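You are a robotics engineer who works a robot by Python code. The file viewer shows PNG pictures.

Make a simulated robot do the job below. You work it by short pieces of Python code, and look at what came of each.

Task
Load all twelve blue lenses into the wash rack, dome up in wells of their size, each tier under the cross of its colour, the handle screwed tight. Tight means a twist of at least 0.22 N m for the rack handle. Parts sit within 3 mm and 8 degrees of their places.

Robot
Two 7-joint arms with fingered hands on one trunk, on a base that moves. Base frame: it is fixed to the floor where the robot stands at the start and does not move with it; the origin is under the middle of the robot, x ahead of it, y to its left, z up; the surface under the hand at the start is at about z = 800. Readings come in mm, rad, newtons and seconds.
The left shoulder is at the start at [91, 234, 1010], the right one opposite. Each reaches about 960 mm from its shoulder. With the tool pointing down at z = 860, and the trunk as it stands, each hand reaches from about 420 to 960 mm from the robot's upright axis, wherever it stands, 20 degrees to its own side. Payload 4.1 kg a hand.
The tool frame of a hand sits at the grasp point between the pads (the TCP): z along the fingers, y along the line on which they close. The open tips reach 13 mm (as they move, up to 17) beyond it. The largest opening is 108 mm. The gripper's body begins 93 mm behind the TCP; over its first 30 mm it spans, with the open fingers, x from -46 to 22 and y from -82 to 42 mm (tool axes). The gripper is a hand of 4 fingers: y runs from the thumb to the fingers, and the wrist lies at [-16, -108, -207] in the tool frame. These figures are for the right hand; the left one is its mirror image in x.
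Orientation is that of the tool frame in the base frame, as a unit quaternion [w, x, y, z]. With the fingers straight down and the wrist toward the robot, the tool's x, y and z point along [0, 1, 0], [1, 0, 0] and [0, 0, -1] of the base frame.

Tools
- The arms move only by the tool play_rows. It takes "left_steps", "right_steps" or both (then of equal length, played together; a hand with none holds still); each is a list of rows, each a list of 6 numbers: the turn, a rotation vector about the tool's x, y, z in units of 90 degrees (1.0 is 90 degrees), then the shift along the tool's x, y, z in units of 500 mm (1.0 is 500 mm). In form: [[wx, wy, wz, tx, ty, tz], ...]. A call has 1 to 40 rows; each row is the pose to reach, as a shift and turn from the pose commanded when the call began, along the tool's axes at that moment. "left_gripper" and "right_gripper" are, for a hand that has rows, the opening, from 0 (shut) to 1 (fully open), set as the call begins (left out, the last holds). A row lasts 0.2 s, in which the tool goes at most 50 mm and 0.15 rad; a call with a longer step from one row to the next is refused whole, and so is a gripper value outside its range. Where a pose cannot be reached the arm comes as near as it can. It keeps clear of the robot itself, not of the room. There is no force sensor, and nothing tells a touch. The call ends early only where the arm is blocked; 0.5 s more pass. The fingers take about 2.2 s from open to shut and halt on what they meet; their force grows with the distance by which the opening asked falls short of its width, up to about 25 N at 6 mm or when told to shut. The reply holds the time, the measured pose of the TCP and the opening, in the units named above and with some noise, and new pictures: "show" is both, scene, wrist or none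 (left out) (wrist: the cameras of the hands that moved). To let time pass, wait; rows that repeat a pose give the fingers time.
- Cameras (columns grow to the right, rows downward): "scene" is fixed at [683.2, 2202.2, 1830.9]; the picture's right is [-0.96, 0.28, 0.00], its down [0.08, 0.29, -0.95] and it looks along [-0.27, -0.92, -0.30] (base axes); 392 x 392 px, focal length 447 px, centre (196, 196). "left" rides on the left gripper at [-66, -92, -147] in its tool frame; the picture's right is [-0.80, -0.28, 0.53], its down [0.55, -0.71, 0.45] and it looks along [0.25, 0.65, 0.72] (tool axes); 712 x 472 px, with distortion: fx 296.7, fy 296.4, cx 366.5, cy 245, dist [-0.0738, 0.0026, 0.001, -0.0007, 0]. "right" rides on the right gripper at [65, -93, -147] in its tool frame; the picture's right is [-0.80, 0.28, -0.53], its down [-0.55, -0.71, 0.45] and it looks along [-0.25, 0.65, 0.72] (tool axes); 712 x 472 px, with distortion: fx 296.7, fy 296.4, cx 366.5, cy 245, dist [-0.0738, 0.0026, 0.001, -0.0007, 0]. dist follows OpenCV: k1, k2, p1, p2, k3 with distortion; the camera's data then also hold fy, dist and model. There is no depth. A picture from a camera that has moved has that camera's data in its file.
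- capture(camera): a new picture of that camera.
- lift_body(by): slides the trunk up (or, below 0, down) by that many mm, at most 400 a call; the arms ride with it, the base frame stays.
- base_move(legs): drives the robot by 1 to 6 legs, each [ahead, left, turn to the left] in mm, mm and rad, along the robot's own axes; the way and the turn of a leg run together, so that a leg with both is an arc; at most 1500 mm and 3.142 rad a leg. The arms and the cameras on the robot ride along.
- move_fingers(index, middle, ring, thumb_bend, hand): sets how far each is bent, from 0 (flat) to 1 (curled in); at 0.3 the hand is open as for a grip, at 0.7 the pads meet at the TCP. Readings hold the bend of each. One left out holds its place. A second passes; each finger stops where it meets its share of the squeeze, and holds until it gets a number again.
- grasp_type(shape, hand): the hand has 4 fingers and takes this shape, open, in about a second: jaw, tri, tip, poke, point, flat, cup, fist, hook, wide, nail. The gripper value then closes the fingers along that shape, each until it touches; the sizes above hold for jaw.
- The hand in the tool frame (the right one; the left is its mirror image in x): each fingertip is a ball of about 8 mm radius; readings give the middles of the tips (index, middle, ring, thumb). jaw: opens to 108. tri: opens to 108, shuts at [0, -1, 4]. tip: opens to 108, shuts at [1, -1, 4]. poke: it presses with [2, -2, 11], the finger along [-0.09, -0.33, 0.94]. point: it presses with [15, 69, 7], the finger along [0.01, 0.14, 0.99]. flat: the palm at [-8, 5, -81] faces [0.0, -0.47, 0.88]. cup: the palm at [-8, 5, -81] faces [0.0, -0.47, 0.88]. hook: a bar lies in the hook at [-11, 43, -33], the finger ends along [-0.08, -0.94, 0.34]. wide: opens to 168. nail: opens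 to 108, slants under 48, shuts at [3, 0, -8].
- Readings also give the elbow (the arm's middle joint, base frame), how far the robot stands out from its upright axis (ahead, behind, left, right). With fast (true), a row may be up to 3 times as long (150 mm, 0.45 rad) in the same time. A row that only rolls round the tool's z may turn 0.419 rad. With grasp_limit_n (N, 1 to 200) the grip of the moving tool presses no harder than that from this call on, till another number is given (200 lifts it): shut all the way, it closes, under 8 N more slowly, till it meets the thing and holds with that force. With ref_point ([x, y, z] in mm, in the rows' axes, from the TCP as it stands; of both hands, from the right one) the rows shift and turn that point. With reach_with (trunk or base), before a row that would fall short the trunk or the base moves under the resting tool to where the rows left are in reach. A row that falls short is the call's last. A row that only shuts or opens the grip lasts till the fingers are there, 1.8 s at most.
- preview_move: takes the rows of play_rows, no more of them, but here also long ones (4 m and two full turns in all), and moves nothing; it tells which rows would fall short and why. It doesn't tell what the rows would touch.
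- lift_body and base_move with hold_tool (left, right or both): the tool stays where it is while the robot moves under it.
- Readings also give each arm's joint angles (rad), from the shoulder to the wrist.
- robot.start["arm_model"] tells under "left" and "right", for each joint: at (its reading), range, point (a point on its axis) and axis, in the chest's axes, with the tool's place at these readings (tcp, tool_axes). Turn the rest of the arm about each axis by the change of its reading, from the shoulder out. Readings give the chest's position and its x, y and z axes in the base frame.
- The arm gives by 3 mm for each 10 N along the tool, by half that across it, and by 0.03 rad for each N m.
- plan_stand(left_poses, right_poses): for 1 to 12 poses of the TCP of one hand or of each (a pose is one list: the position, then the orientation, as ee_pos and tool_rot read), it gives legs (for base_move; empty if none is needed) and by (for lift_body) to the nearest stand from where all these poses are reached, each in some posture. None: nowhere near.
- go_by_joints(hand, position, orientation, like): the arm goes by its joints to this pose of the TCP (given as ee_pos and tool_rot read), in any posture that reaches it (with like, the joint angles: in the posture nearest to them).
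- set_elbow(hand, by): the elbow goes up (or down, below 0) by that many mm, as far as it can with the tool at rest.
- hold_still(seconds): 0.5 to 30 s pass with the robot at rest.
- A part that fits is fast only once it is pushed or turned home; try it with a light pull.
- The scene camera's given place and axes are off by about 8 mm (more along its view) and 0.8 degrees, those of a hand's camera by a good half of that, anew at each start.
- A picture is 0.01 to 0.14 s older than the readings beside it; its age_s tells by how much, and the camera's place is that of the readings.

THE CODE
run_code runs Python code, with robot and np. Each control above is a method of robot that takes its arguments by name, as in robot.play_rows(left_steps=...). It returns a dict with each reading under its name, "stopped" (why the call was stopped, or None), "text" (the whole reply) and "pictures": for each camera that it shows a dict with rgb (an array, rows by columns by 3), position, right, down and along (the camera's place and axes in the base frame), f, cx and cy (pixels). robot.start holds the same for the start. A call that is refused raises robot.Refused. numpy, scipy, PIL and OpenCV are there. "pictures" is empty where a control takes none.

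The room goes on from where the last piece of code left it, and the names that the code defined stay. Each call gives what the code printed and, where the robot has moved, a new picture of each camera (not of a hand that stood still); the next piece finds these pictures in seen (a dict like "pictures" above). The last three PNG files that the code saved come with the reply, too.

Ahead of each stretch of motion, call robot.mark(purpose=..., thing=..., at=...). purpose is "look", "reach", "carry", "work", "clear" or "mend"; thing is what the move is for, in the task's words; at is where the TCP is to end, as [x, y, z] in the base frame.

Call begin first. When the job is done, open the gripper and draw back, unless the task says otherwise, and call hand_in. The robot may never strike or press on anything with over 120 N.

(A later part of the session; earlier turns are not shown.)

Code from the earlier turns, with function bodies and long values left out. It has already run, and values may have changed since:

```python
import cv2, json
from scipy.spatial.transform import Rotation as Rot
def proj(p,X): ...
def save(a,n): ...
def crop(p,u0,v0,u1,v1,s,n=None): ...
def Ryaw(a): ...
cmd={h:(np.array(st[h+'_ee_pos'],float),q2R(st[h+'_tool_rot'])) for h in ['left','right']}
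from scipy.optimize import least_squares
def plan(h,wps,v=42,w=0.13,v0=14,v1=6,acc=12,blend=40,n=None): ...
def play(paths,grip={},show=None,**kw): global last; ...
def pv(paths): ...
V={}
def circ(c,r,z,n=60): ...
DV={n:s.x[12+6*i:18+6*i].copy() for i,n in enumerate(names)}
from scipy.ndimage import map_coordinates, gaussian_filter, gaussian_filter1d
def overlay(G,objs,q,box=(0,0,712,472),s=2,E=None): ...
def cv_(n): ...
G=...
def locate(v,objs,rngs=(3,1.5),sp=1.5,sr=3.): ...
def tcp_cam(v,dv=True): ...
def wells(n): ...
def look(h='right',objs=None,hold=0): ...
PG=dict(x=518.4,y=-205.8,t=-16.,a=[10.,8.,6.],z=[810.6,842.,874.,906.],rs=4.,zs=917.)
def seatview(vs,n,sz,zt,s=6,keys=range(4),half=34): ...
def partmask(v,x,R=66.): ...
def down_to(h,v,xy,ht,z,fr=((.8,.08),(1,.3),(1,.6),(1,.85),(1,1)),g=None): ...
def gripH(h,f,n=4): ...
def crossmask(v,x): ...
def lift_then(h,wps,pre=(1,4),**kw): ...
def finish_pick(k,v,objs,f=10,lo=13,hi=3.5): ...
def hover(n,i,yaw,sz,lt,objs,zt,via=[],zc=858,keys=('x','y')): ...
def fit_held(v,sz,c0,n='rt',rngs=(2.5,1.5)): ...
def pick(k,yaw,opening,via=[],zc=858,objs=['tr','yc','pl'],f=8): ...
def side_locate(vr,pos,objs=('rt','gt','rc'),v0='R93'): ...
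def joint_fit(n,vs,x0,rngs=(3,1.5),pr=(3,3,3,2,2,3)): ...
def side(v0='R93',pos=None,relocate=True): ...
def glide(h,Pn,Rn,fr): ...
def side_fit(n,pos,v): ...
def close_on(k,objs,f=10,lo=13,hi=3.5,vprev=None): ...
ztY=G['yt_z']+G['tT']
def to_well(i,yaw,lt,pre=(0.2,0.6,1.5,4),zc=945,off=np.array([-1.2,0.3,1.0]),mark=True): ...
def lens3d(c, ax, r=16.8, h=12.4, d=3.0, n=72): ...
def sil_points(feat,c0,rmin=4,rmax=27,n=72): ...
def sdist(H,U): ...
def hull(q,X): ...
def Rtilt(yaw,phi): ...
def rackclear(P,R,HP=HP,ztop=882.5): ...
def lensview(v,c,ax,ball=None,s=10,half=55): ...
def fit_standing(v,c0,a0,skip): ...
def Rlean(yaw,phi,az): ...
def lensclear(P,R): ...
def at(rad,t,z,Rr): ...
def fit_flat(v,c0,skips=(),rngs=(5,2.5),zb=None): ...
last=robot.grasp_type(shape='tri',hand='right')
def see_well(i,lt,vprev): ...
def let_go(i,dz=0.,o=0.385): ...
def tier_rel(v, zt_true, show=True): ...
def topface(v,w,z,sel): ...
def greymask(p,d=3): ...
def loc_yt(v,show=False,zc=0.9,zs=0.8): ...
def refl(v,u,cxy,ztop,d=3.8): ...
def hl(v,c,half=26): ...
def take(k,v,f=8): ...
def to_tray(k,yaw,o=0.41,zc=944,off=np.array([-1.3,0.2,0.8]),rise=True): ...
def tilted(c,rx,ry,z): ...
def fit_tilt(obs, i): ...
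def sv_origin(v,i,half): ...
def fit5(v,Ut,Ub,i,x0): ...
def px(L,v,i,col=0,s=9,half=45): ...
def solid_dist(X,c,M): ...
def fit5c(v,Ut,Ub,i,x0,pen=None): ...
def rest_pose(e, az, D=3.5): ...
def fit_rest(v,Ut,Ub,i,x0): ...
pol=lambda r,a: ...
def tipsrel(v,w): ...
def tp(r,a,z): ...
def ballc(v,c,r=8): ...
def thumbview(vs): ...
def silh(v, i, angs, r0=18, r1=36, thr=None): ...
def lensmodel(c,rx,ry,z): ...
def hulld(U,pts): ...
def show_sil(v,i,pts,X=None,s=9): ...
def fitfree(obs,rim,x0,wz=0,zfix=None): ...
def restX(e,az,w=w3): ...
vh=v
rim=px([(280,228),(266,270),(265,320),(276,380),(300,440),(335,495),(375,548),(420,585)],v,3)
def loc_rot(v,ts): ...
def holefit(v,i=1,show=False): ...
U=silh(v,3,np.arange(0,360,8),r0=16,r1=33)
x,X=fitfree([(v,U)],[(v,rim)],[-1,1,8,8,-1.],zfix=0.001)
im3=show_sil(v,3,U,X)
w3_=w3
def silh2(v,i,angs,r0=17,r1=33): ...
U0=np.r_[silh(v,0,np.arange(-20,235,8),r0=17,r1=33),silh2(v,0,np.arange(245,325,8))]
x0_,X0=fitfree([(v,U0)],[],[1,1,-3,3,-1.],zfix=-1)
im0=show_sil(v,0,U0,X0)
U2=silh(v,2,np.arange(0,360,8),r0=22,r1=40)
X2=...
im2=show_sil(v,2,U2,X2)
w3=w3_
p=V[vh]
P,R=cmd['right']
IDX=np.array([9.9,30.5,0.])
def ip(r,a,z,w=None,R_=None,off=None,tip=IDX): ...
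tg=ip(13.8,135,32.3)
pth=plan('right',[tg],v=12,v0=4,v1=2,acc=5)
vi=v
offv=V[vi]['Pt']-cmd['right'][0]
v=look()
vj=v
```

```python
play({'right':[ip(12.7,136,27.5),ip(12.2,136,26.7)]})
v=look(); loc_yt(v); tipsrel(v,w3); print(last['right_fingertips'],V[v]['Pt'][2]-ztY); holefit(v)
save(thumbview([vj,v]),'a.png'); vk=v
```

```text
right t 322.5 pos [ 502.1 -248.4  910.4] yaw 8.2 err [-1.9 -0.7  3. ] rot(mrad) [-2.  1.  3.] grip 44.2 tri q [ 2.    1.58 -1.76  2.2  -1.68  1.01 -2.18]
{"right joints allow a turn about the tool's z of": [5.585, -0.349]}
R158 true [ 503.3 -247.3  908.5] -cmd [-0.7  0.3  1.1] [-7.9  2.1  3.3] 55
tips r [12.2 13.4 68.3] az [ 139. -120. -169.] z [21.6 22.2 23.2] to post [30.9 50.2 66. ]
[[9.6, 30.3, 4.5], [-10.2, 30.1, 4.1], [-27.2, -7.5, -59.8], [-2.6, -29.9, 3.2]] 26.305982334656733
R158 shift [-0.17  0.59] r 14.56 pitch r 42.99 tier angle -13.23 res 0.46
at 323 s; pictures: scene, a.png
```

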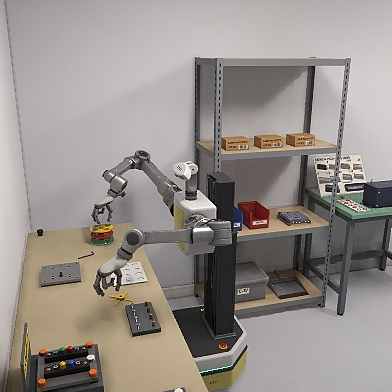

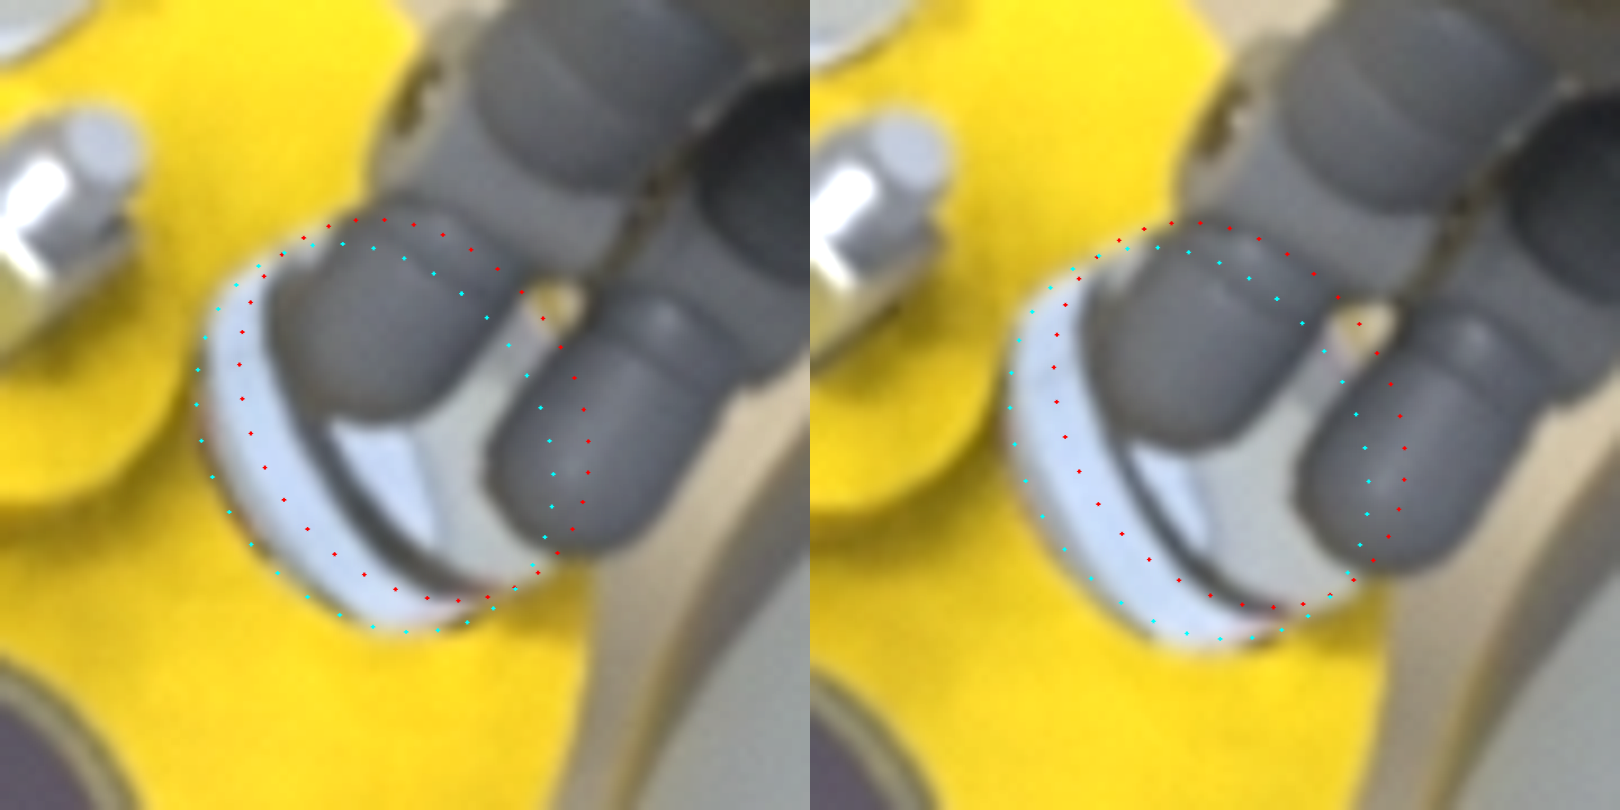

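```python
def tierview(v,s=4,h=110):
    c=proj(cv_(v),np.r_[PG['x'],PG['y'],ztY])[0]; u0=int(np.clip(c[0]-h,0,712-2*h)); v0=int(np.clip(c[1]-h,0,472-2*h))
    return overlay(G,['yt'],cv_(v),(u0,v0,u0+2*h,v0+2*h),s)
save(np.hstack([tierview(vj),tierview(vk)]),'b.png')
for v in (vi,vj,vk):
    d0=DV[v].copy(); P0,R0=V[v]['Pt'].copy(),V[v]['Rt'].copy(); V[v].pop('mask',None)
    try:
        x,sd=locate(v,['pl']); Pp,Rp=tcp_cam(v); print(v,'by plate',np.round(Pp-V[v]['cmd'][0],1),np.round(Rot.from_matrix(Rp@V[v]['cmd'][1].T).as_rotvec()*1e3,1),sd[:3].round(2))
    except Exception as e: print(e)
    DV[v]=d0
# raw image shifts of still things
def shift(va,vb,box):
    a=cv2.cvtColor(V[va]['rgb'],cv2.COLOR_RGB2GRAY).astype(np.float32)[box[1]:box[3],box[0]:box[2]]; b=cv2.cvtColor(V[vb]['rgb'],cv2.COLOR_RGB2GRAY).astype(np.float32)[box[1]:box[3],box[0]:box[2]]
    W=np.eye(2,3,dtype=np.float32); _,W=cv2.findTransformECC(a,b,W,cv2.MOTION_TRANSLATION,(3,100,1e-6),None,3); return W[:,2].round(2)
for nm,box in (('key',(165,95,225,185)),('green',(185,290,205,330)),('green2',(225,366,280,388)),('stud',(305,240,335,268)),('w1',(212,230,272,290)),('w0',(282,188,340,240)),('w2',(275,300,330,362)),('index',(365,225,400,255)),('lens3',(336,275,362,305))):
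    print(nm,shift(vi,vj,box),shift(vj,vk,box))
```

```text
R156 by plate [-1.2 -0.1  2.5] [-0.7  0.6  1.9] [0.74 0.93 1.  ]
R157 by plate [-1.  -0.1  3. ] [-0.8  2.2  2.1] [0.75 0.93 1.  ]
R158 by plate [-1.6 -0.7  3.2] [ 1.9 -0.6  2.9] [0.76 0.94 1.01]
key [-1.55 -3.28] [-0.61 -0.58]
green [-2.03  0.01] [-0.77 -0.25]
green2 [-0.59 -0.1 ] [ 0.77 -0.01]
stud [ 0.16 -2.9 ] [-0.38 -1.24]
w1 [-1.6 -2.9] [-0.47 -3.43]
w0 [-0.02 -3.2 ] [ 0.37 -1.66]
w2 [-0.36 -0.85] [-1.54 -0.77]
index [-0.03  0.02] [-0.1   0.29]
lens3 [ 1.59 -0.65] [0.06 1.02]
at 323 s; pictures: b.png
```

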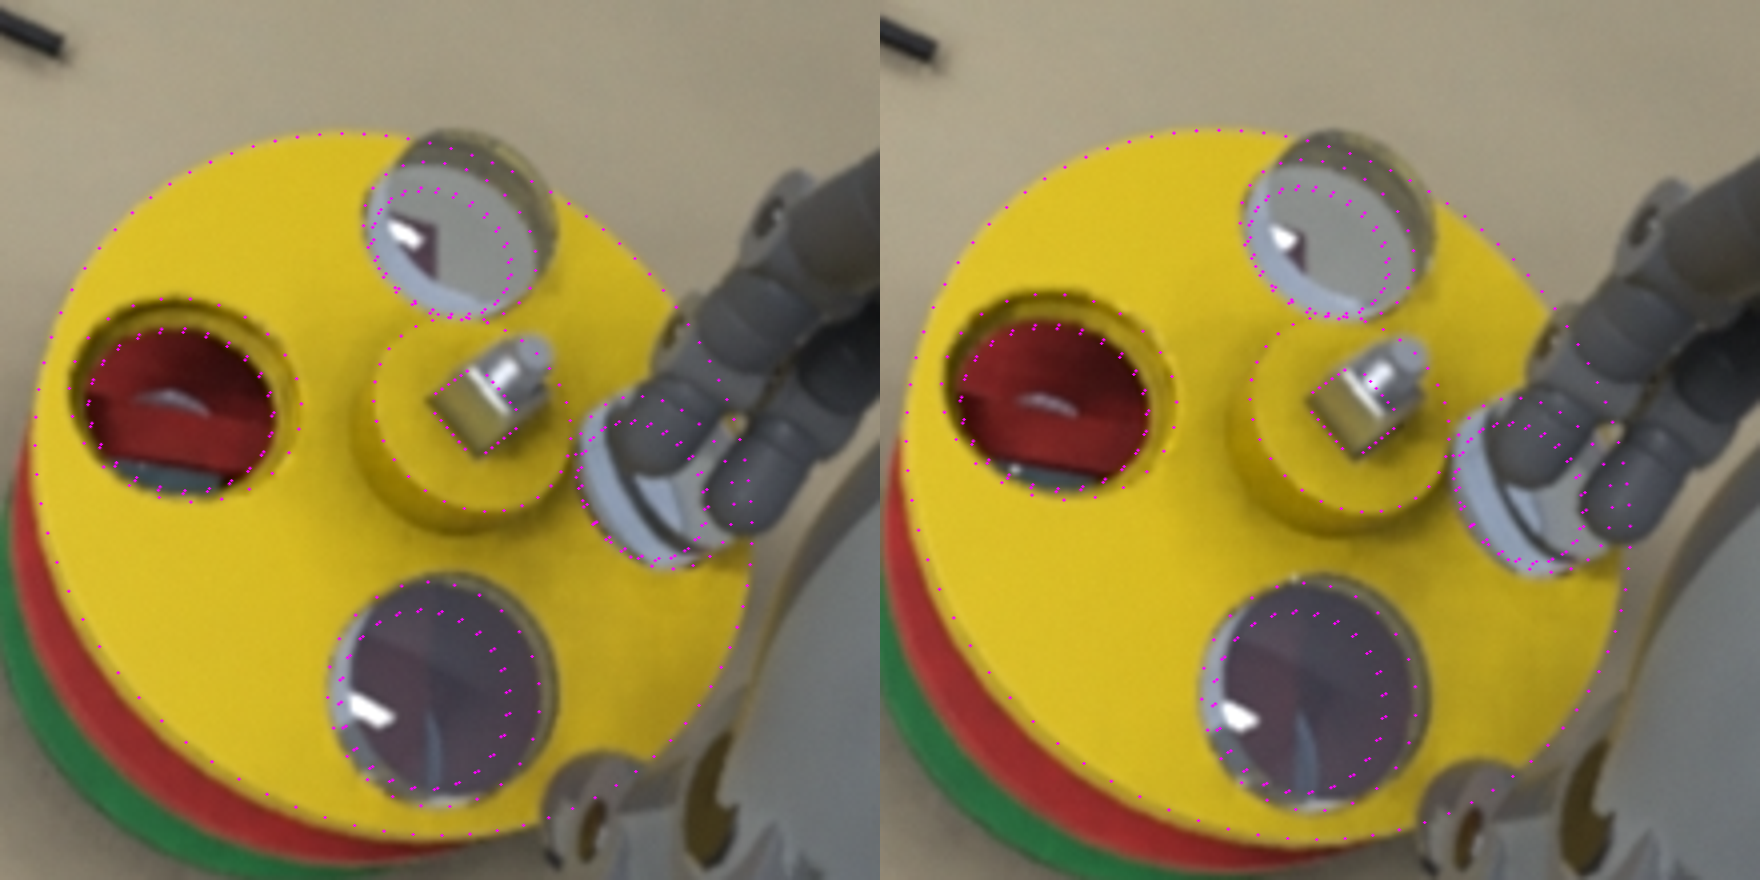

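```python
play({'right':[ip(13.4,136,26.7),ip(14.3,136,26.2),ip(15.0,136,25.6)]})
v=look(); loc_yt(v); tipsrel(v,w3); print(last['right_fingertips'],V[v]['Pt'][2]-ztY)
def byplate(v):
    d0=DV[v].copy(); m=V[v].pop('mask',None); x,sd=locate(v,['pl']); Pp,Rp=tcp_cam(v); print(v,'by plate',np.round(Pp-V[v]['cmd'][0],1),np.round(Rot.from_matrix(Rp@V[v]['cmd'][1].T).as_rotvec()*1e3,1)); DV[v]=d0; V[v]['mask']=m
byplate(v)
save(thumbview([vk,v]),'a.png'); vl=v
```

```text
right t 323.4 pos [ 500.8 -246.5  910.7] yaw 8.0 err [-1.2 -0.8  4.4] rot(mrad) [ 2. -1.  0.] grip 45.3 tri q [ 2.    1.57 -1.76  2.2  -1.68  1.02 -2.17]
{"right joints allow a turn about the tool's z of": [5.585, -0.524]}
R159 true [ 502.2 -246.   907.7] -cmd [ 0.2 -0.3  1.4] [-8.1  0.9  4. ] 54
tips r [13.6 12.8 69.1] az [ 137. -127. -171.] z [21.4 21.4 22.3] to post [29.5 48.5 65.8]
[[9.4, 30.7, 3.9], [-10.2, 30.1, 4.1], [-27.2, -7.5, -59.8], [-2.6, -29.9, 3.2]] 25.439813266136184
R159 by plate [-0.5 -1.1  3.7] [ 1.5 -1.8  1.1]
at 323 s; pictures: scene, a.png
```

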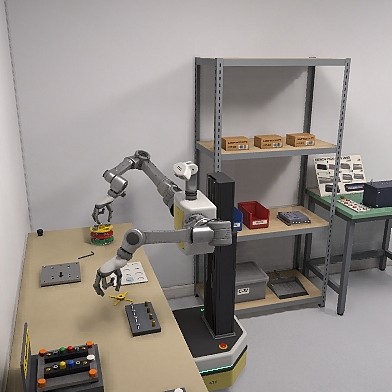

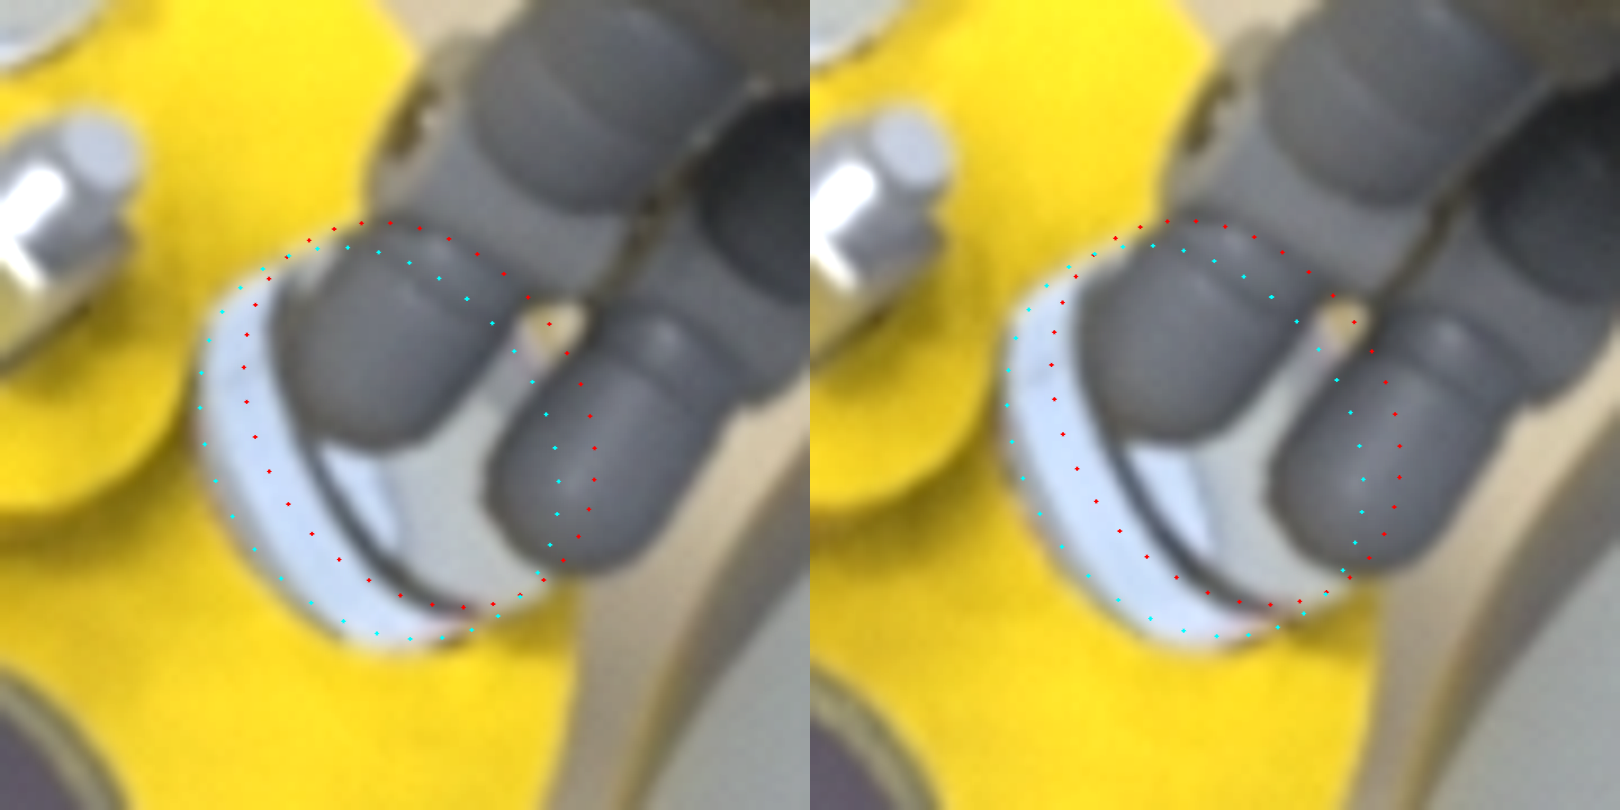

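```python
boxes=(('key',(165,95,225,185)),('stud',(305,240,335,268)),('w1',(212,230,272,290)),('w0',(282,188,340,240)),('w2',(275,300,330,362)),('index',(362,228,395,256)),('idxtip',(350,255,374,280)),('middle',(368,268,392,296)),('lens3L',(334,264,346,290)),('lens3B',(346,290,366,306)),('hub',(280,270,325,298)),('edgeR',(368,303,388,330)))
for nm,box in boxes:
    try: print(nm,shift(vj,vk,box),shift(vk,vl,box))
    except Exception as e: print(nm,'x')
save(np.hstack([np.clip(crop(V[u],300,235,400,320,6)*1.5,0,255).astype(np.uint8) for u in (vj,vk,vl)]),'a.png')
```

```text
key [-0.61 -0.58] [1.41 0.07]
stud [-0.38 -1.24] [ 2.99 -0.4 ]
w1 [-0.47 -3.43] [ 3.19 -0.4 ]
w0 [ 0.37 -1.66] [2.46 0.01]
w2 [-1.54 -0.77] [ 3.15 -0.35]
index [-0.05  0.27] [ 1.71 -0.99]
idxtip [-0.18  0.69] [ 0.99 -0.46]
middle [-0.04  0.05] [ 0.19 -0.01]
lens3L [-0.72 -0.12] [2.52 0.38]
lens3B [-0.42  0.21] [ 2.05 -0.37]
hub [ 0.52 -1.31] [ 3.06 -0.35]
edgeR [-1.15 -0.17] [1.87 0.19]
at 323 s; pictures: a.png
```

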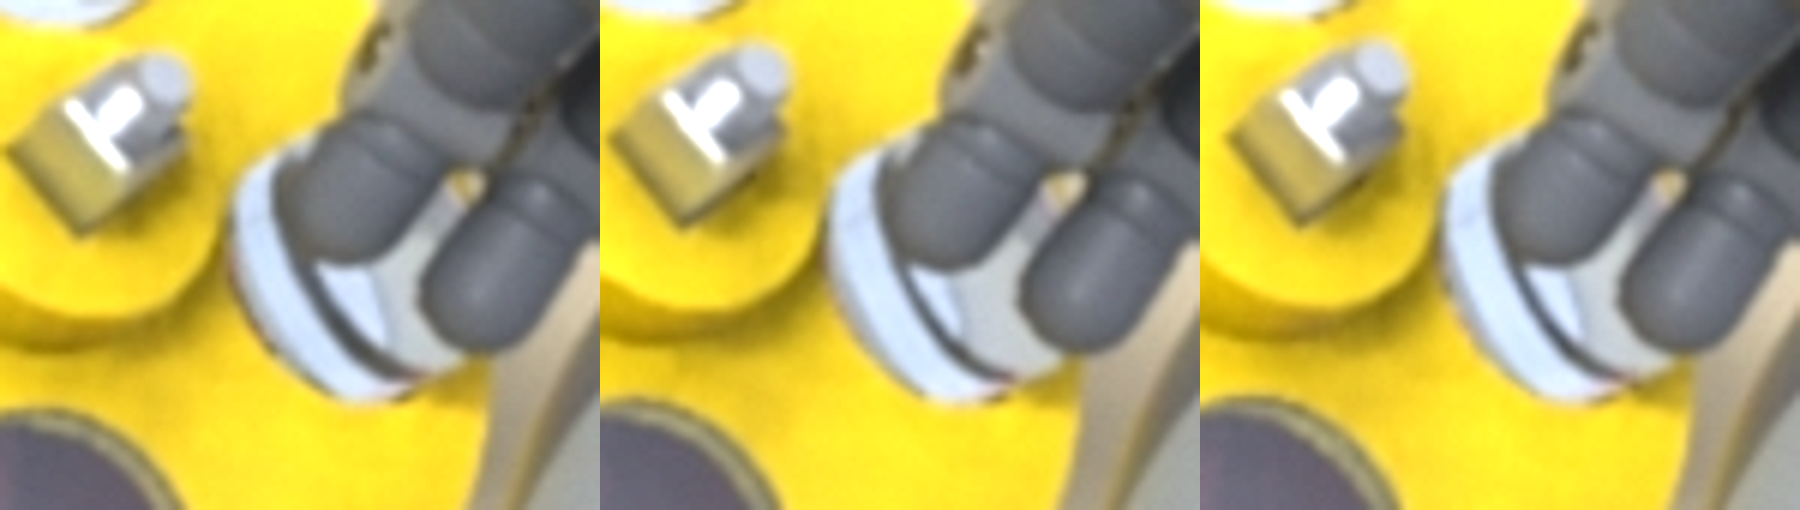

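```python
play({'right':[ip(13.6,136,25.6),ip(12.2,136,25.3),ip(11.2,136,24.9),ip(10.5,136,24.5)]})
v=look(); loc_yt(v); tipsrel(v,w3); print(last['right_fingertips'],V[v]['Pt'][2]-ztY); byplate(v)
for nm,box in boxes:
    try: print(nm,shift(vl,v,box),end='; ')
    except Exception as e: print(nm,'x')
save(thumbview([vl,v]),'a.png'); vm=v
```

```text
right t 324.7 pos [ 503.2 -248.7  910.7] yaw 8.3 err [-2.1  0.2  5.5] rot(mrad) [ 3. -5.  5.] grip 43.2 tri q [ 2.    1.58 -1.76  2.19 -1.68  1.   -2.18]
{"right joints allow a turn about the tool's z of": [5.76, -0.349]}
R160 true [ 504.7 -247.1  907.3] -cmd [-0.5  1.7  2.1] [-5.4 -0.9  1.1] 50
tips r [12.5 12.6 66.8] az [ 144. -114. -169.] z [20.7 21.  21.9] to post [31.1 50.5 64.8]
[[9.2, 27.9, 4.3], [-10.2, 30.1, 4.1], [-27.2, -7.5, -59.8], [-2.6, -29.9, 3.2]] 25.040753925737704
R160 by plate [-0.5 -1.5  1.3] [-1.8 -1.4  3.4]
key [-2.18  1.46]; stud [-3.71  1.77]; w1 [-3.95  0.4 ]; w0 [-2.5   1.29]; w2 [-5.08  2.4 ]; index [-1.09  2.8 ]; idxtip [-2.01  3.99]; middle [-0.03  0.13]; lens3L [-3.9   1.54]; lens3B x
hub [-3.43  1.72]; edgeR [-2.12  0.58];
at 325 s; pictures: scene, a.png
```

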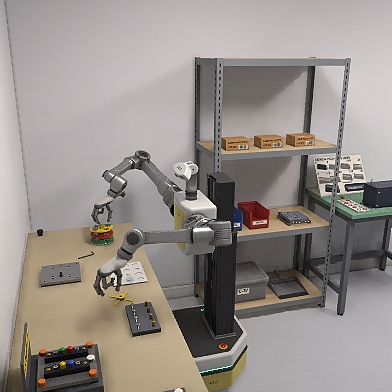

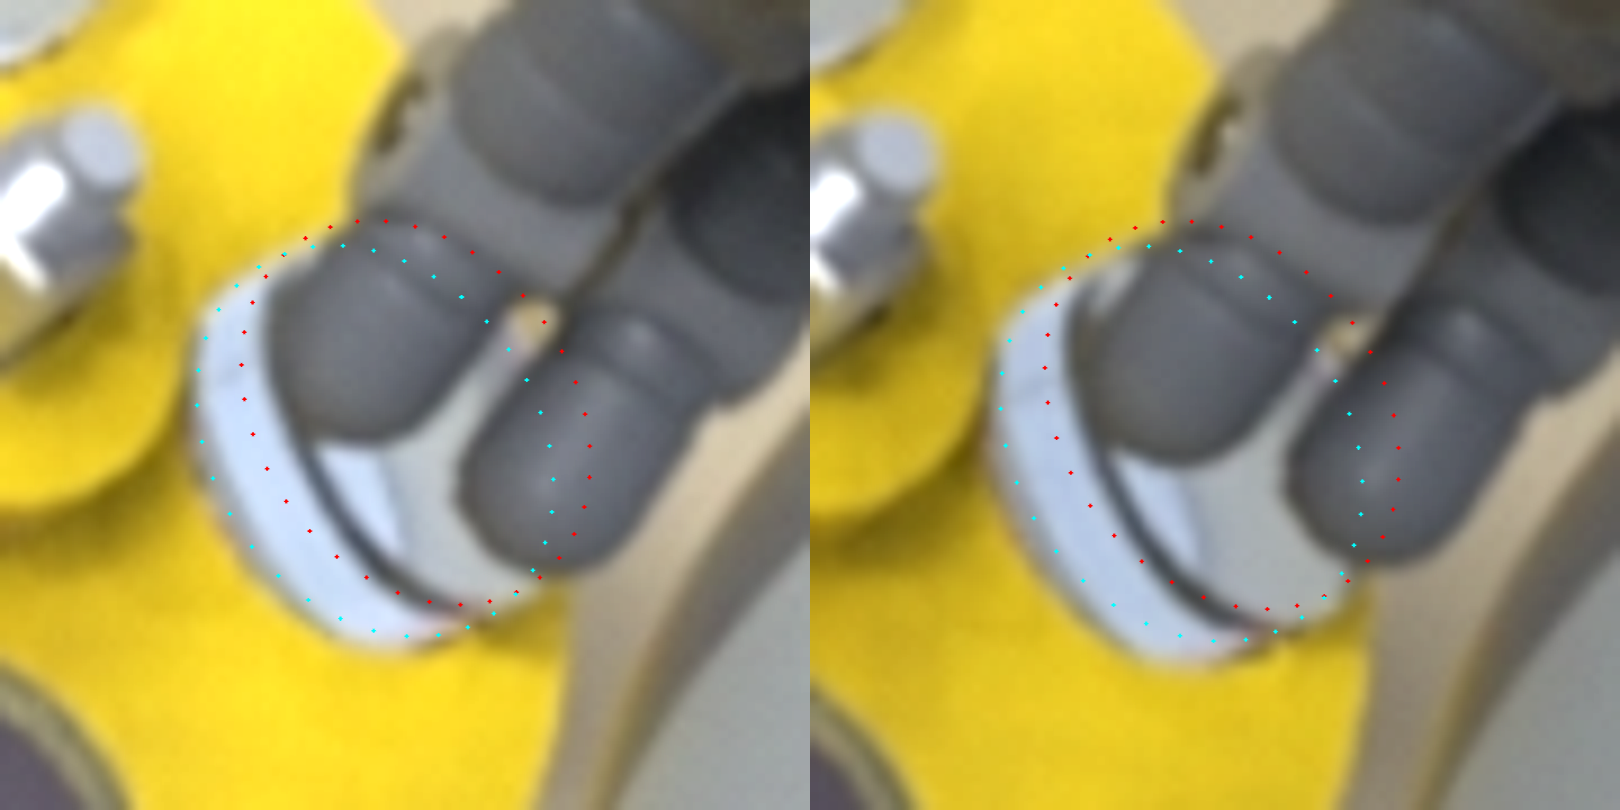

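```python
play({'right':[ip(12.2,136,25.2),ip(14.5,136,25.6),ip(16.3,136,25.5),ip(17.5,136,25.2)]})
v=look(); loc_yt(v); tipsrel(v,w3); print(last['right_fingertips'],V[v]['Pt'][2]-ztY); byplate(v)
for nm,box in boxes:
    try: print(nm,shift(vl,v,box),end='; ')
    except Exception as e: print(nm,'x')
save(thumbview([vl,v]),'a.png'); vn=v
save(np.hstack([np.clip(crop(V[u],300,235,400,320,6)*1.5,0,255).astype(np.uint8) for u in (vl,vm,vn)]),'b.png')
```

```text
right t 326.1 pos [ 500.  -243.9  910.6] yaw 8.2 err [-0.2  0.1  4.7] rot(mrad) [ 2. -7.  3.] grip 46.0 tri q [ 2.    1.57 -1.75  2.21 -1.69  1.02 -2.15]
{"right joints allow a turn about the tool's z of": [5.585, -0.524]}
R161 true [ 500.8 -243.6  907.4] -cmd [0.6 0.3 1.5] [-2.  -3.1  1.8] 52
tips r [14.9 12.1 71. ] az [ 122. -139. -173.] z [20.8 21.2 21.9] to post [27.5 45.9 65.4]
[[10.0, 34.2, 4.4], [-10.2, 30.1, 4.1], [-27.2, -7.5, -59.8], [-2.0, -30.8, 3.2]] 25.152005167928223
R161 by plate [-0.  -0.2  5.1] [ 1.2 -5.7  1.2]
key [2.43 2.12]; stud [4.04 1.91]; w1 [4.66 0.85]; w0 [3.73 2.31]; w2 [3.57 1.71]; index [-0.62 -1.46]; idxtip [ 0.4  -4.37]; middle [-0.04 -0.16]; lens3L [2.75 3.64]; lens3B [2.14 2.12]; hub [4.49 1.63]; edgeR [2.43 2.23];
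at 326 s; pictures: scene, right, a.png, b.png
```

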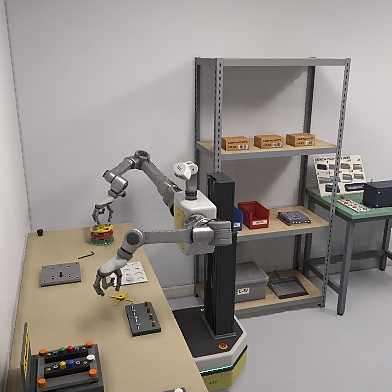

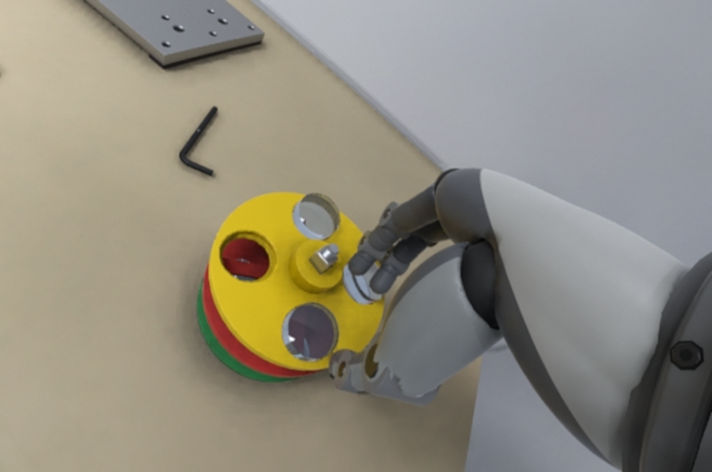

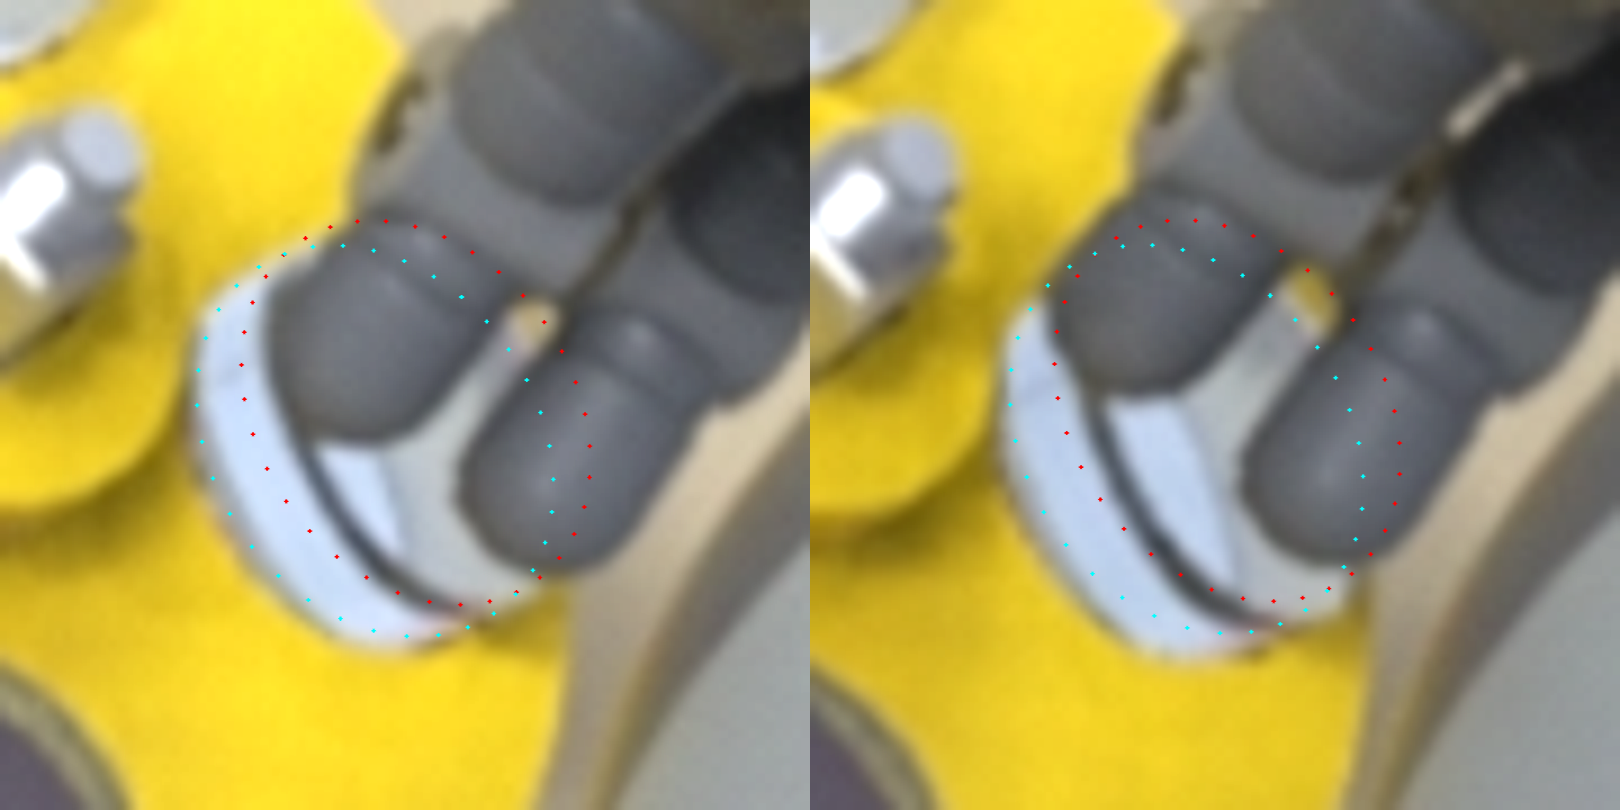

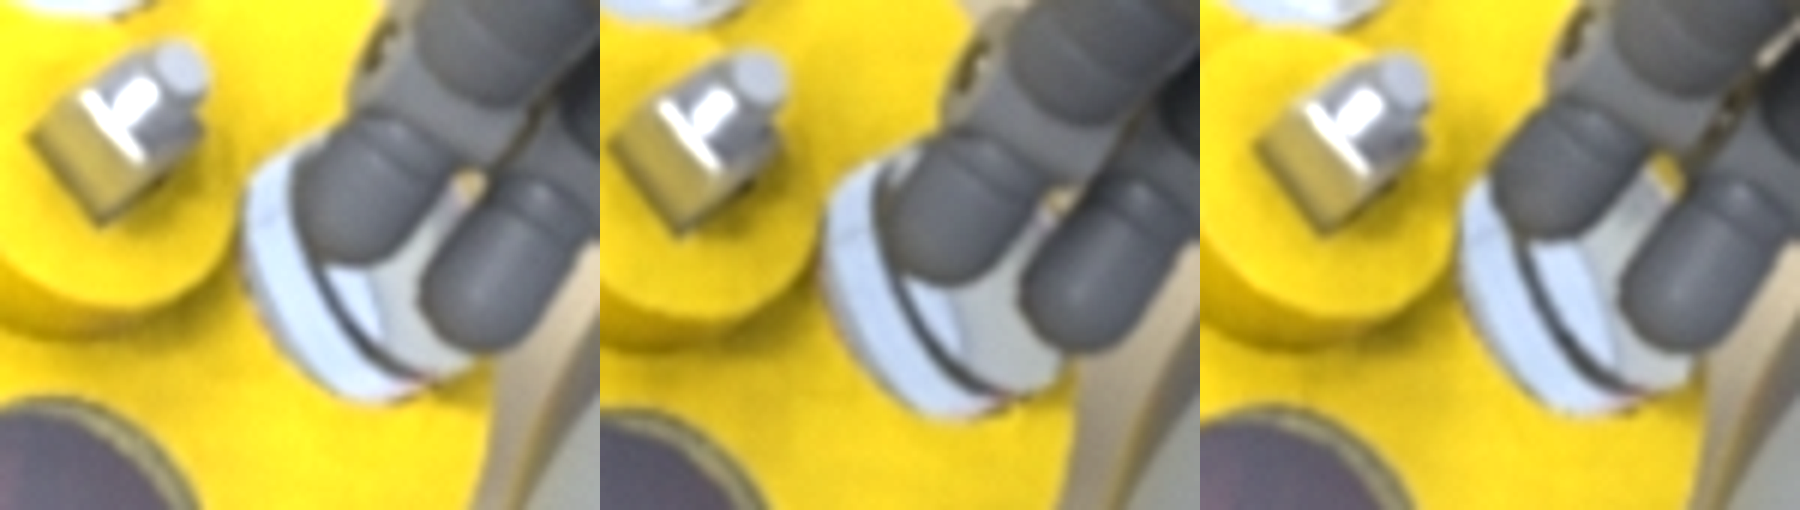

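```python
P,R=cmd['right']; Rs=Ryaw(20)@Rot.from_rotvec([np.radians(-12),0,0]).as_matrix(); Ps=np.array([553.,-362,853])
robot.mark(purpose='look',thing='blue lens',at=list(Ps))
p=lift_then('right',[(np.r_[P[:2],ztY+37],R),(np.array([527.,-312,ztY+36]),Ryaw(13)),(Ps,Rs)],pre=(1.5,4.5,8.5),v=28,v0=5,v1=3,acc=8,blend=[4,25])
print([tuple(a.round(0).tolist()) for a,b in p])
assert pv({'right':p}); play({'right':p},grip={'right':0.42})
v=look(); loc_yt(v); vs=v
c=proj(cv_(v),np.r_[PG['x'],PG['y'],ztY])[0]; print(c)
u0=int(np.clip(c[0]-120,0,472)); v0=int(np.clip(c[1]-80,0,312))
save(np.clip(crop(V[v],u0,v0,u0+240,v0+160,8)*1.3,0,255).astype(np.uint8),'a.png')
save(overlay(G,['yt'],cv_(v),(u0,v0,u0+240,v0+160),6),'b.png')
```

```text
[(500.0, -244.0, 907.0), (500.0, -244.0, 910.0), (500.0, -244.0, 914.0), (501.0, -247.0, 919.0), (506.0, -259.0, 919.0), (514.0, -278.0, 919.0), (523.0, -301.0, 917.0), (532.0, -322.0, 905.0), (539.0, -335.0, 888.0), (545.0, -346.0, 874.0), (549.0, -354.0, 863.0), (552.0, -359.0, 856.0), (553.0, -362.0, 853.0)]
13 rows OK
right t 329.7 pos [ 550.8 -363.4  854.7] yaw 19.8 err [-2.2 -1.4  1.7] rot(mrad) [ 0.  2. -3.] grip 46.0 tri q [ 1.69  1.82 -1.82  2.02 -1.52  0.46 -2.92]
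{"right joints allow a turn about the tool's z of": [0.0, 0.0]}
R162 true [ 553.9 -362.6  854.8] -cmd [ 0.9 -0.6  1.8] [-2.9  3.2  5.2] 84
[146.7322342   95.81084104]
at 330 s; pictures: scene, right, a.png, b.png
```

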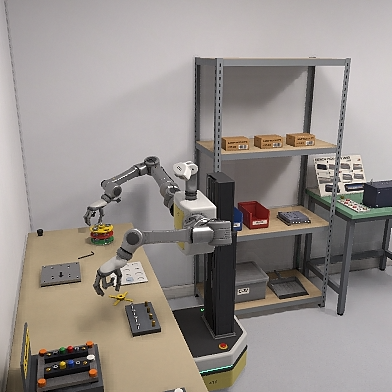

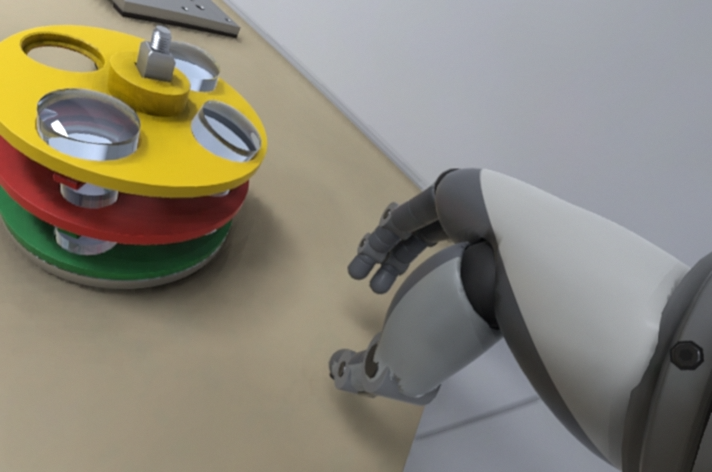

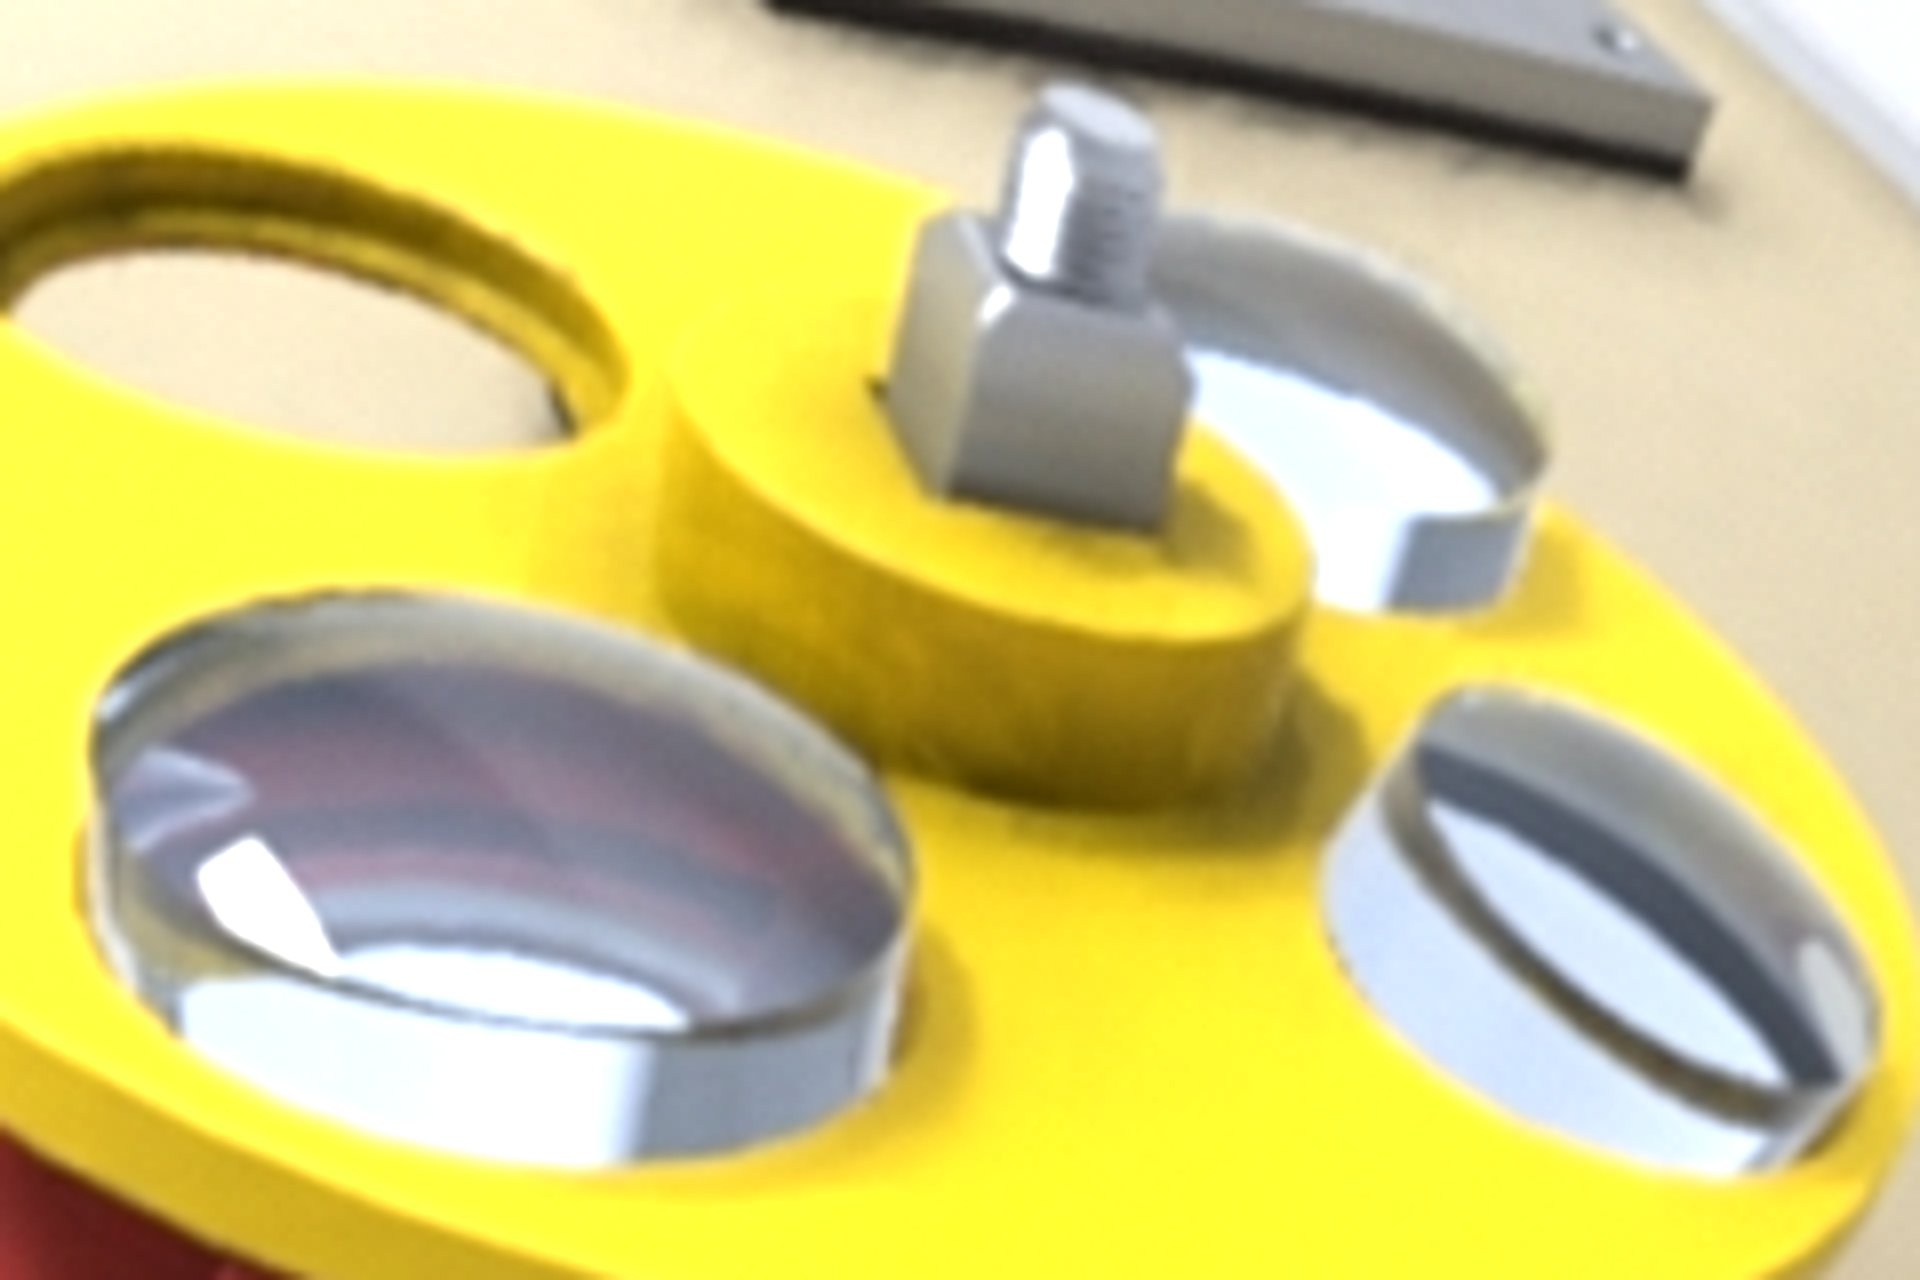

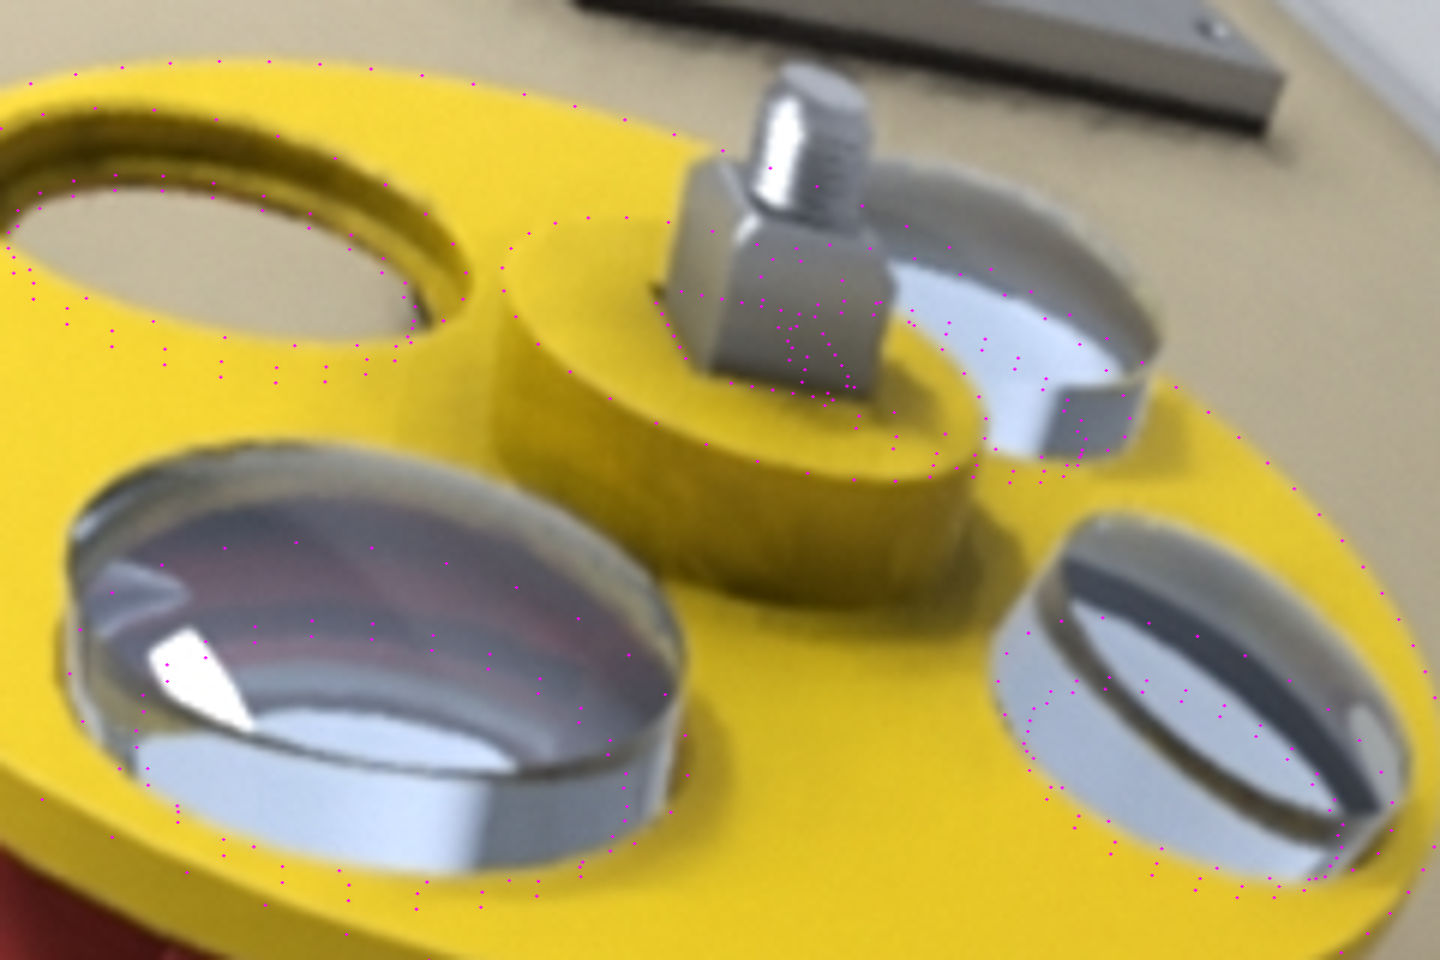

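```python
v=vs; q=cv_(v); print(u0,v0)
def P8(L): return (np.array(L,float)+.5)/8-.5+[u0,v0]
# well 1: top rim, foot of the wall, ledge edge, underside edge
rimT=P8([(0,190),(60,160),(150,141),(250,146),(350,170),(450,205),(540,258),(605,320),(630,370),(615,410),(570,440),(480,458),(380,455),(280,440),(180,410),(90,370),(30,335)])
foot=P8([(100,222),(170,209),(260,211),(350,232),(440,268),(520,315),(580,370)])
under=P8([(30,292),(100,258),(190,246),(280,255),(380,287),(470,335),(540,390)])
def ringfit(U,w,x0,free):
    def f(y):
        x=np.array(x0,float); x[free]=y; return sdist(proj(q,circ(w+x[:2],x[2],ztY+x[3],180)).reshape(-1,1,2),U)
    s=least_squares(f,np.array(x0,float)[free]+.01,diff_step=1e-2,loss='soft_l1',f_scale=.4); x=np.array(x0,float); x[free]=s.x; print(x.round(2),np.abs(s.fun).mean().round(2)); return x
w1=wells('yt')[1]
xa=ringfit(rimT,w1,[0,0,17.4,0],[0,1,2]); d=w1+xa[:2]-[PG['x'],PG['y']]; print('angle',np.degrees(np.arctan2(d[1],d[0]))-135,np.hypot(*d))
ringfit(foot,w1,np.r_[xa[:3],-3],[3]); ringfit(under,w1,np.r_[xa[:2],14.7,-5],[3]); ringfit(under,w1,np.r_[xa[:2],14.7,-5.44],[2])
# lens 2
w2=wells('yt')[2]
top2=P8([(92,750),(130,850),(200,925),(330,985),(450,1018),(580,1037),(700,1042),(820,1015),(895,950),(914,880)])
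xb=ringfit(top2,w2,[0,0,16.8,8.8],[0,1,3])
bot2=P8([(130,1000),(200,1055),(300,1108),(420,1148),(550,1165),(680,1160),(800,1130),(880,1085)])
ringfit(bot2,w2,[0,0,17.4,0],[0,1])
sv=[]
for i in (3,2,0):
    sv.append(seatview([v],'yt','l',ztY,s=7,keys=[i],half=60))
save(np.vstack([np.hstack(sv[:2]),np.hstack([sv[2],sv[2]*0])]),'a.png')
```

```text
26 15
[ 0.96  0.16 17.09  0.  ] 0.26
angle -14.218823855598245 42.03101507153484
[ 0.96  0.16 17.09 -4.37] 0.62
[ 0.96  0.16 14.7  -5.64] 0.68
[ 0.96  0.16 14.48 -5.44] 0.69
[-0.26  0.51 16.8   7.38] 0.35
[-0.18  0.74 17.4   0.  ] 0.24
at 330 s; pictures: a.png
```

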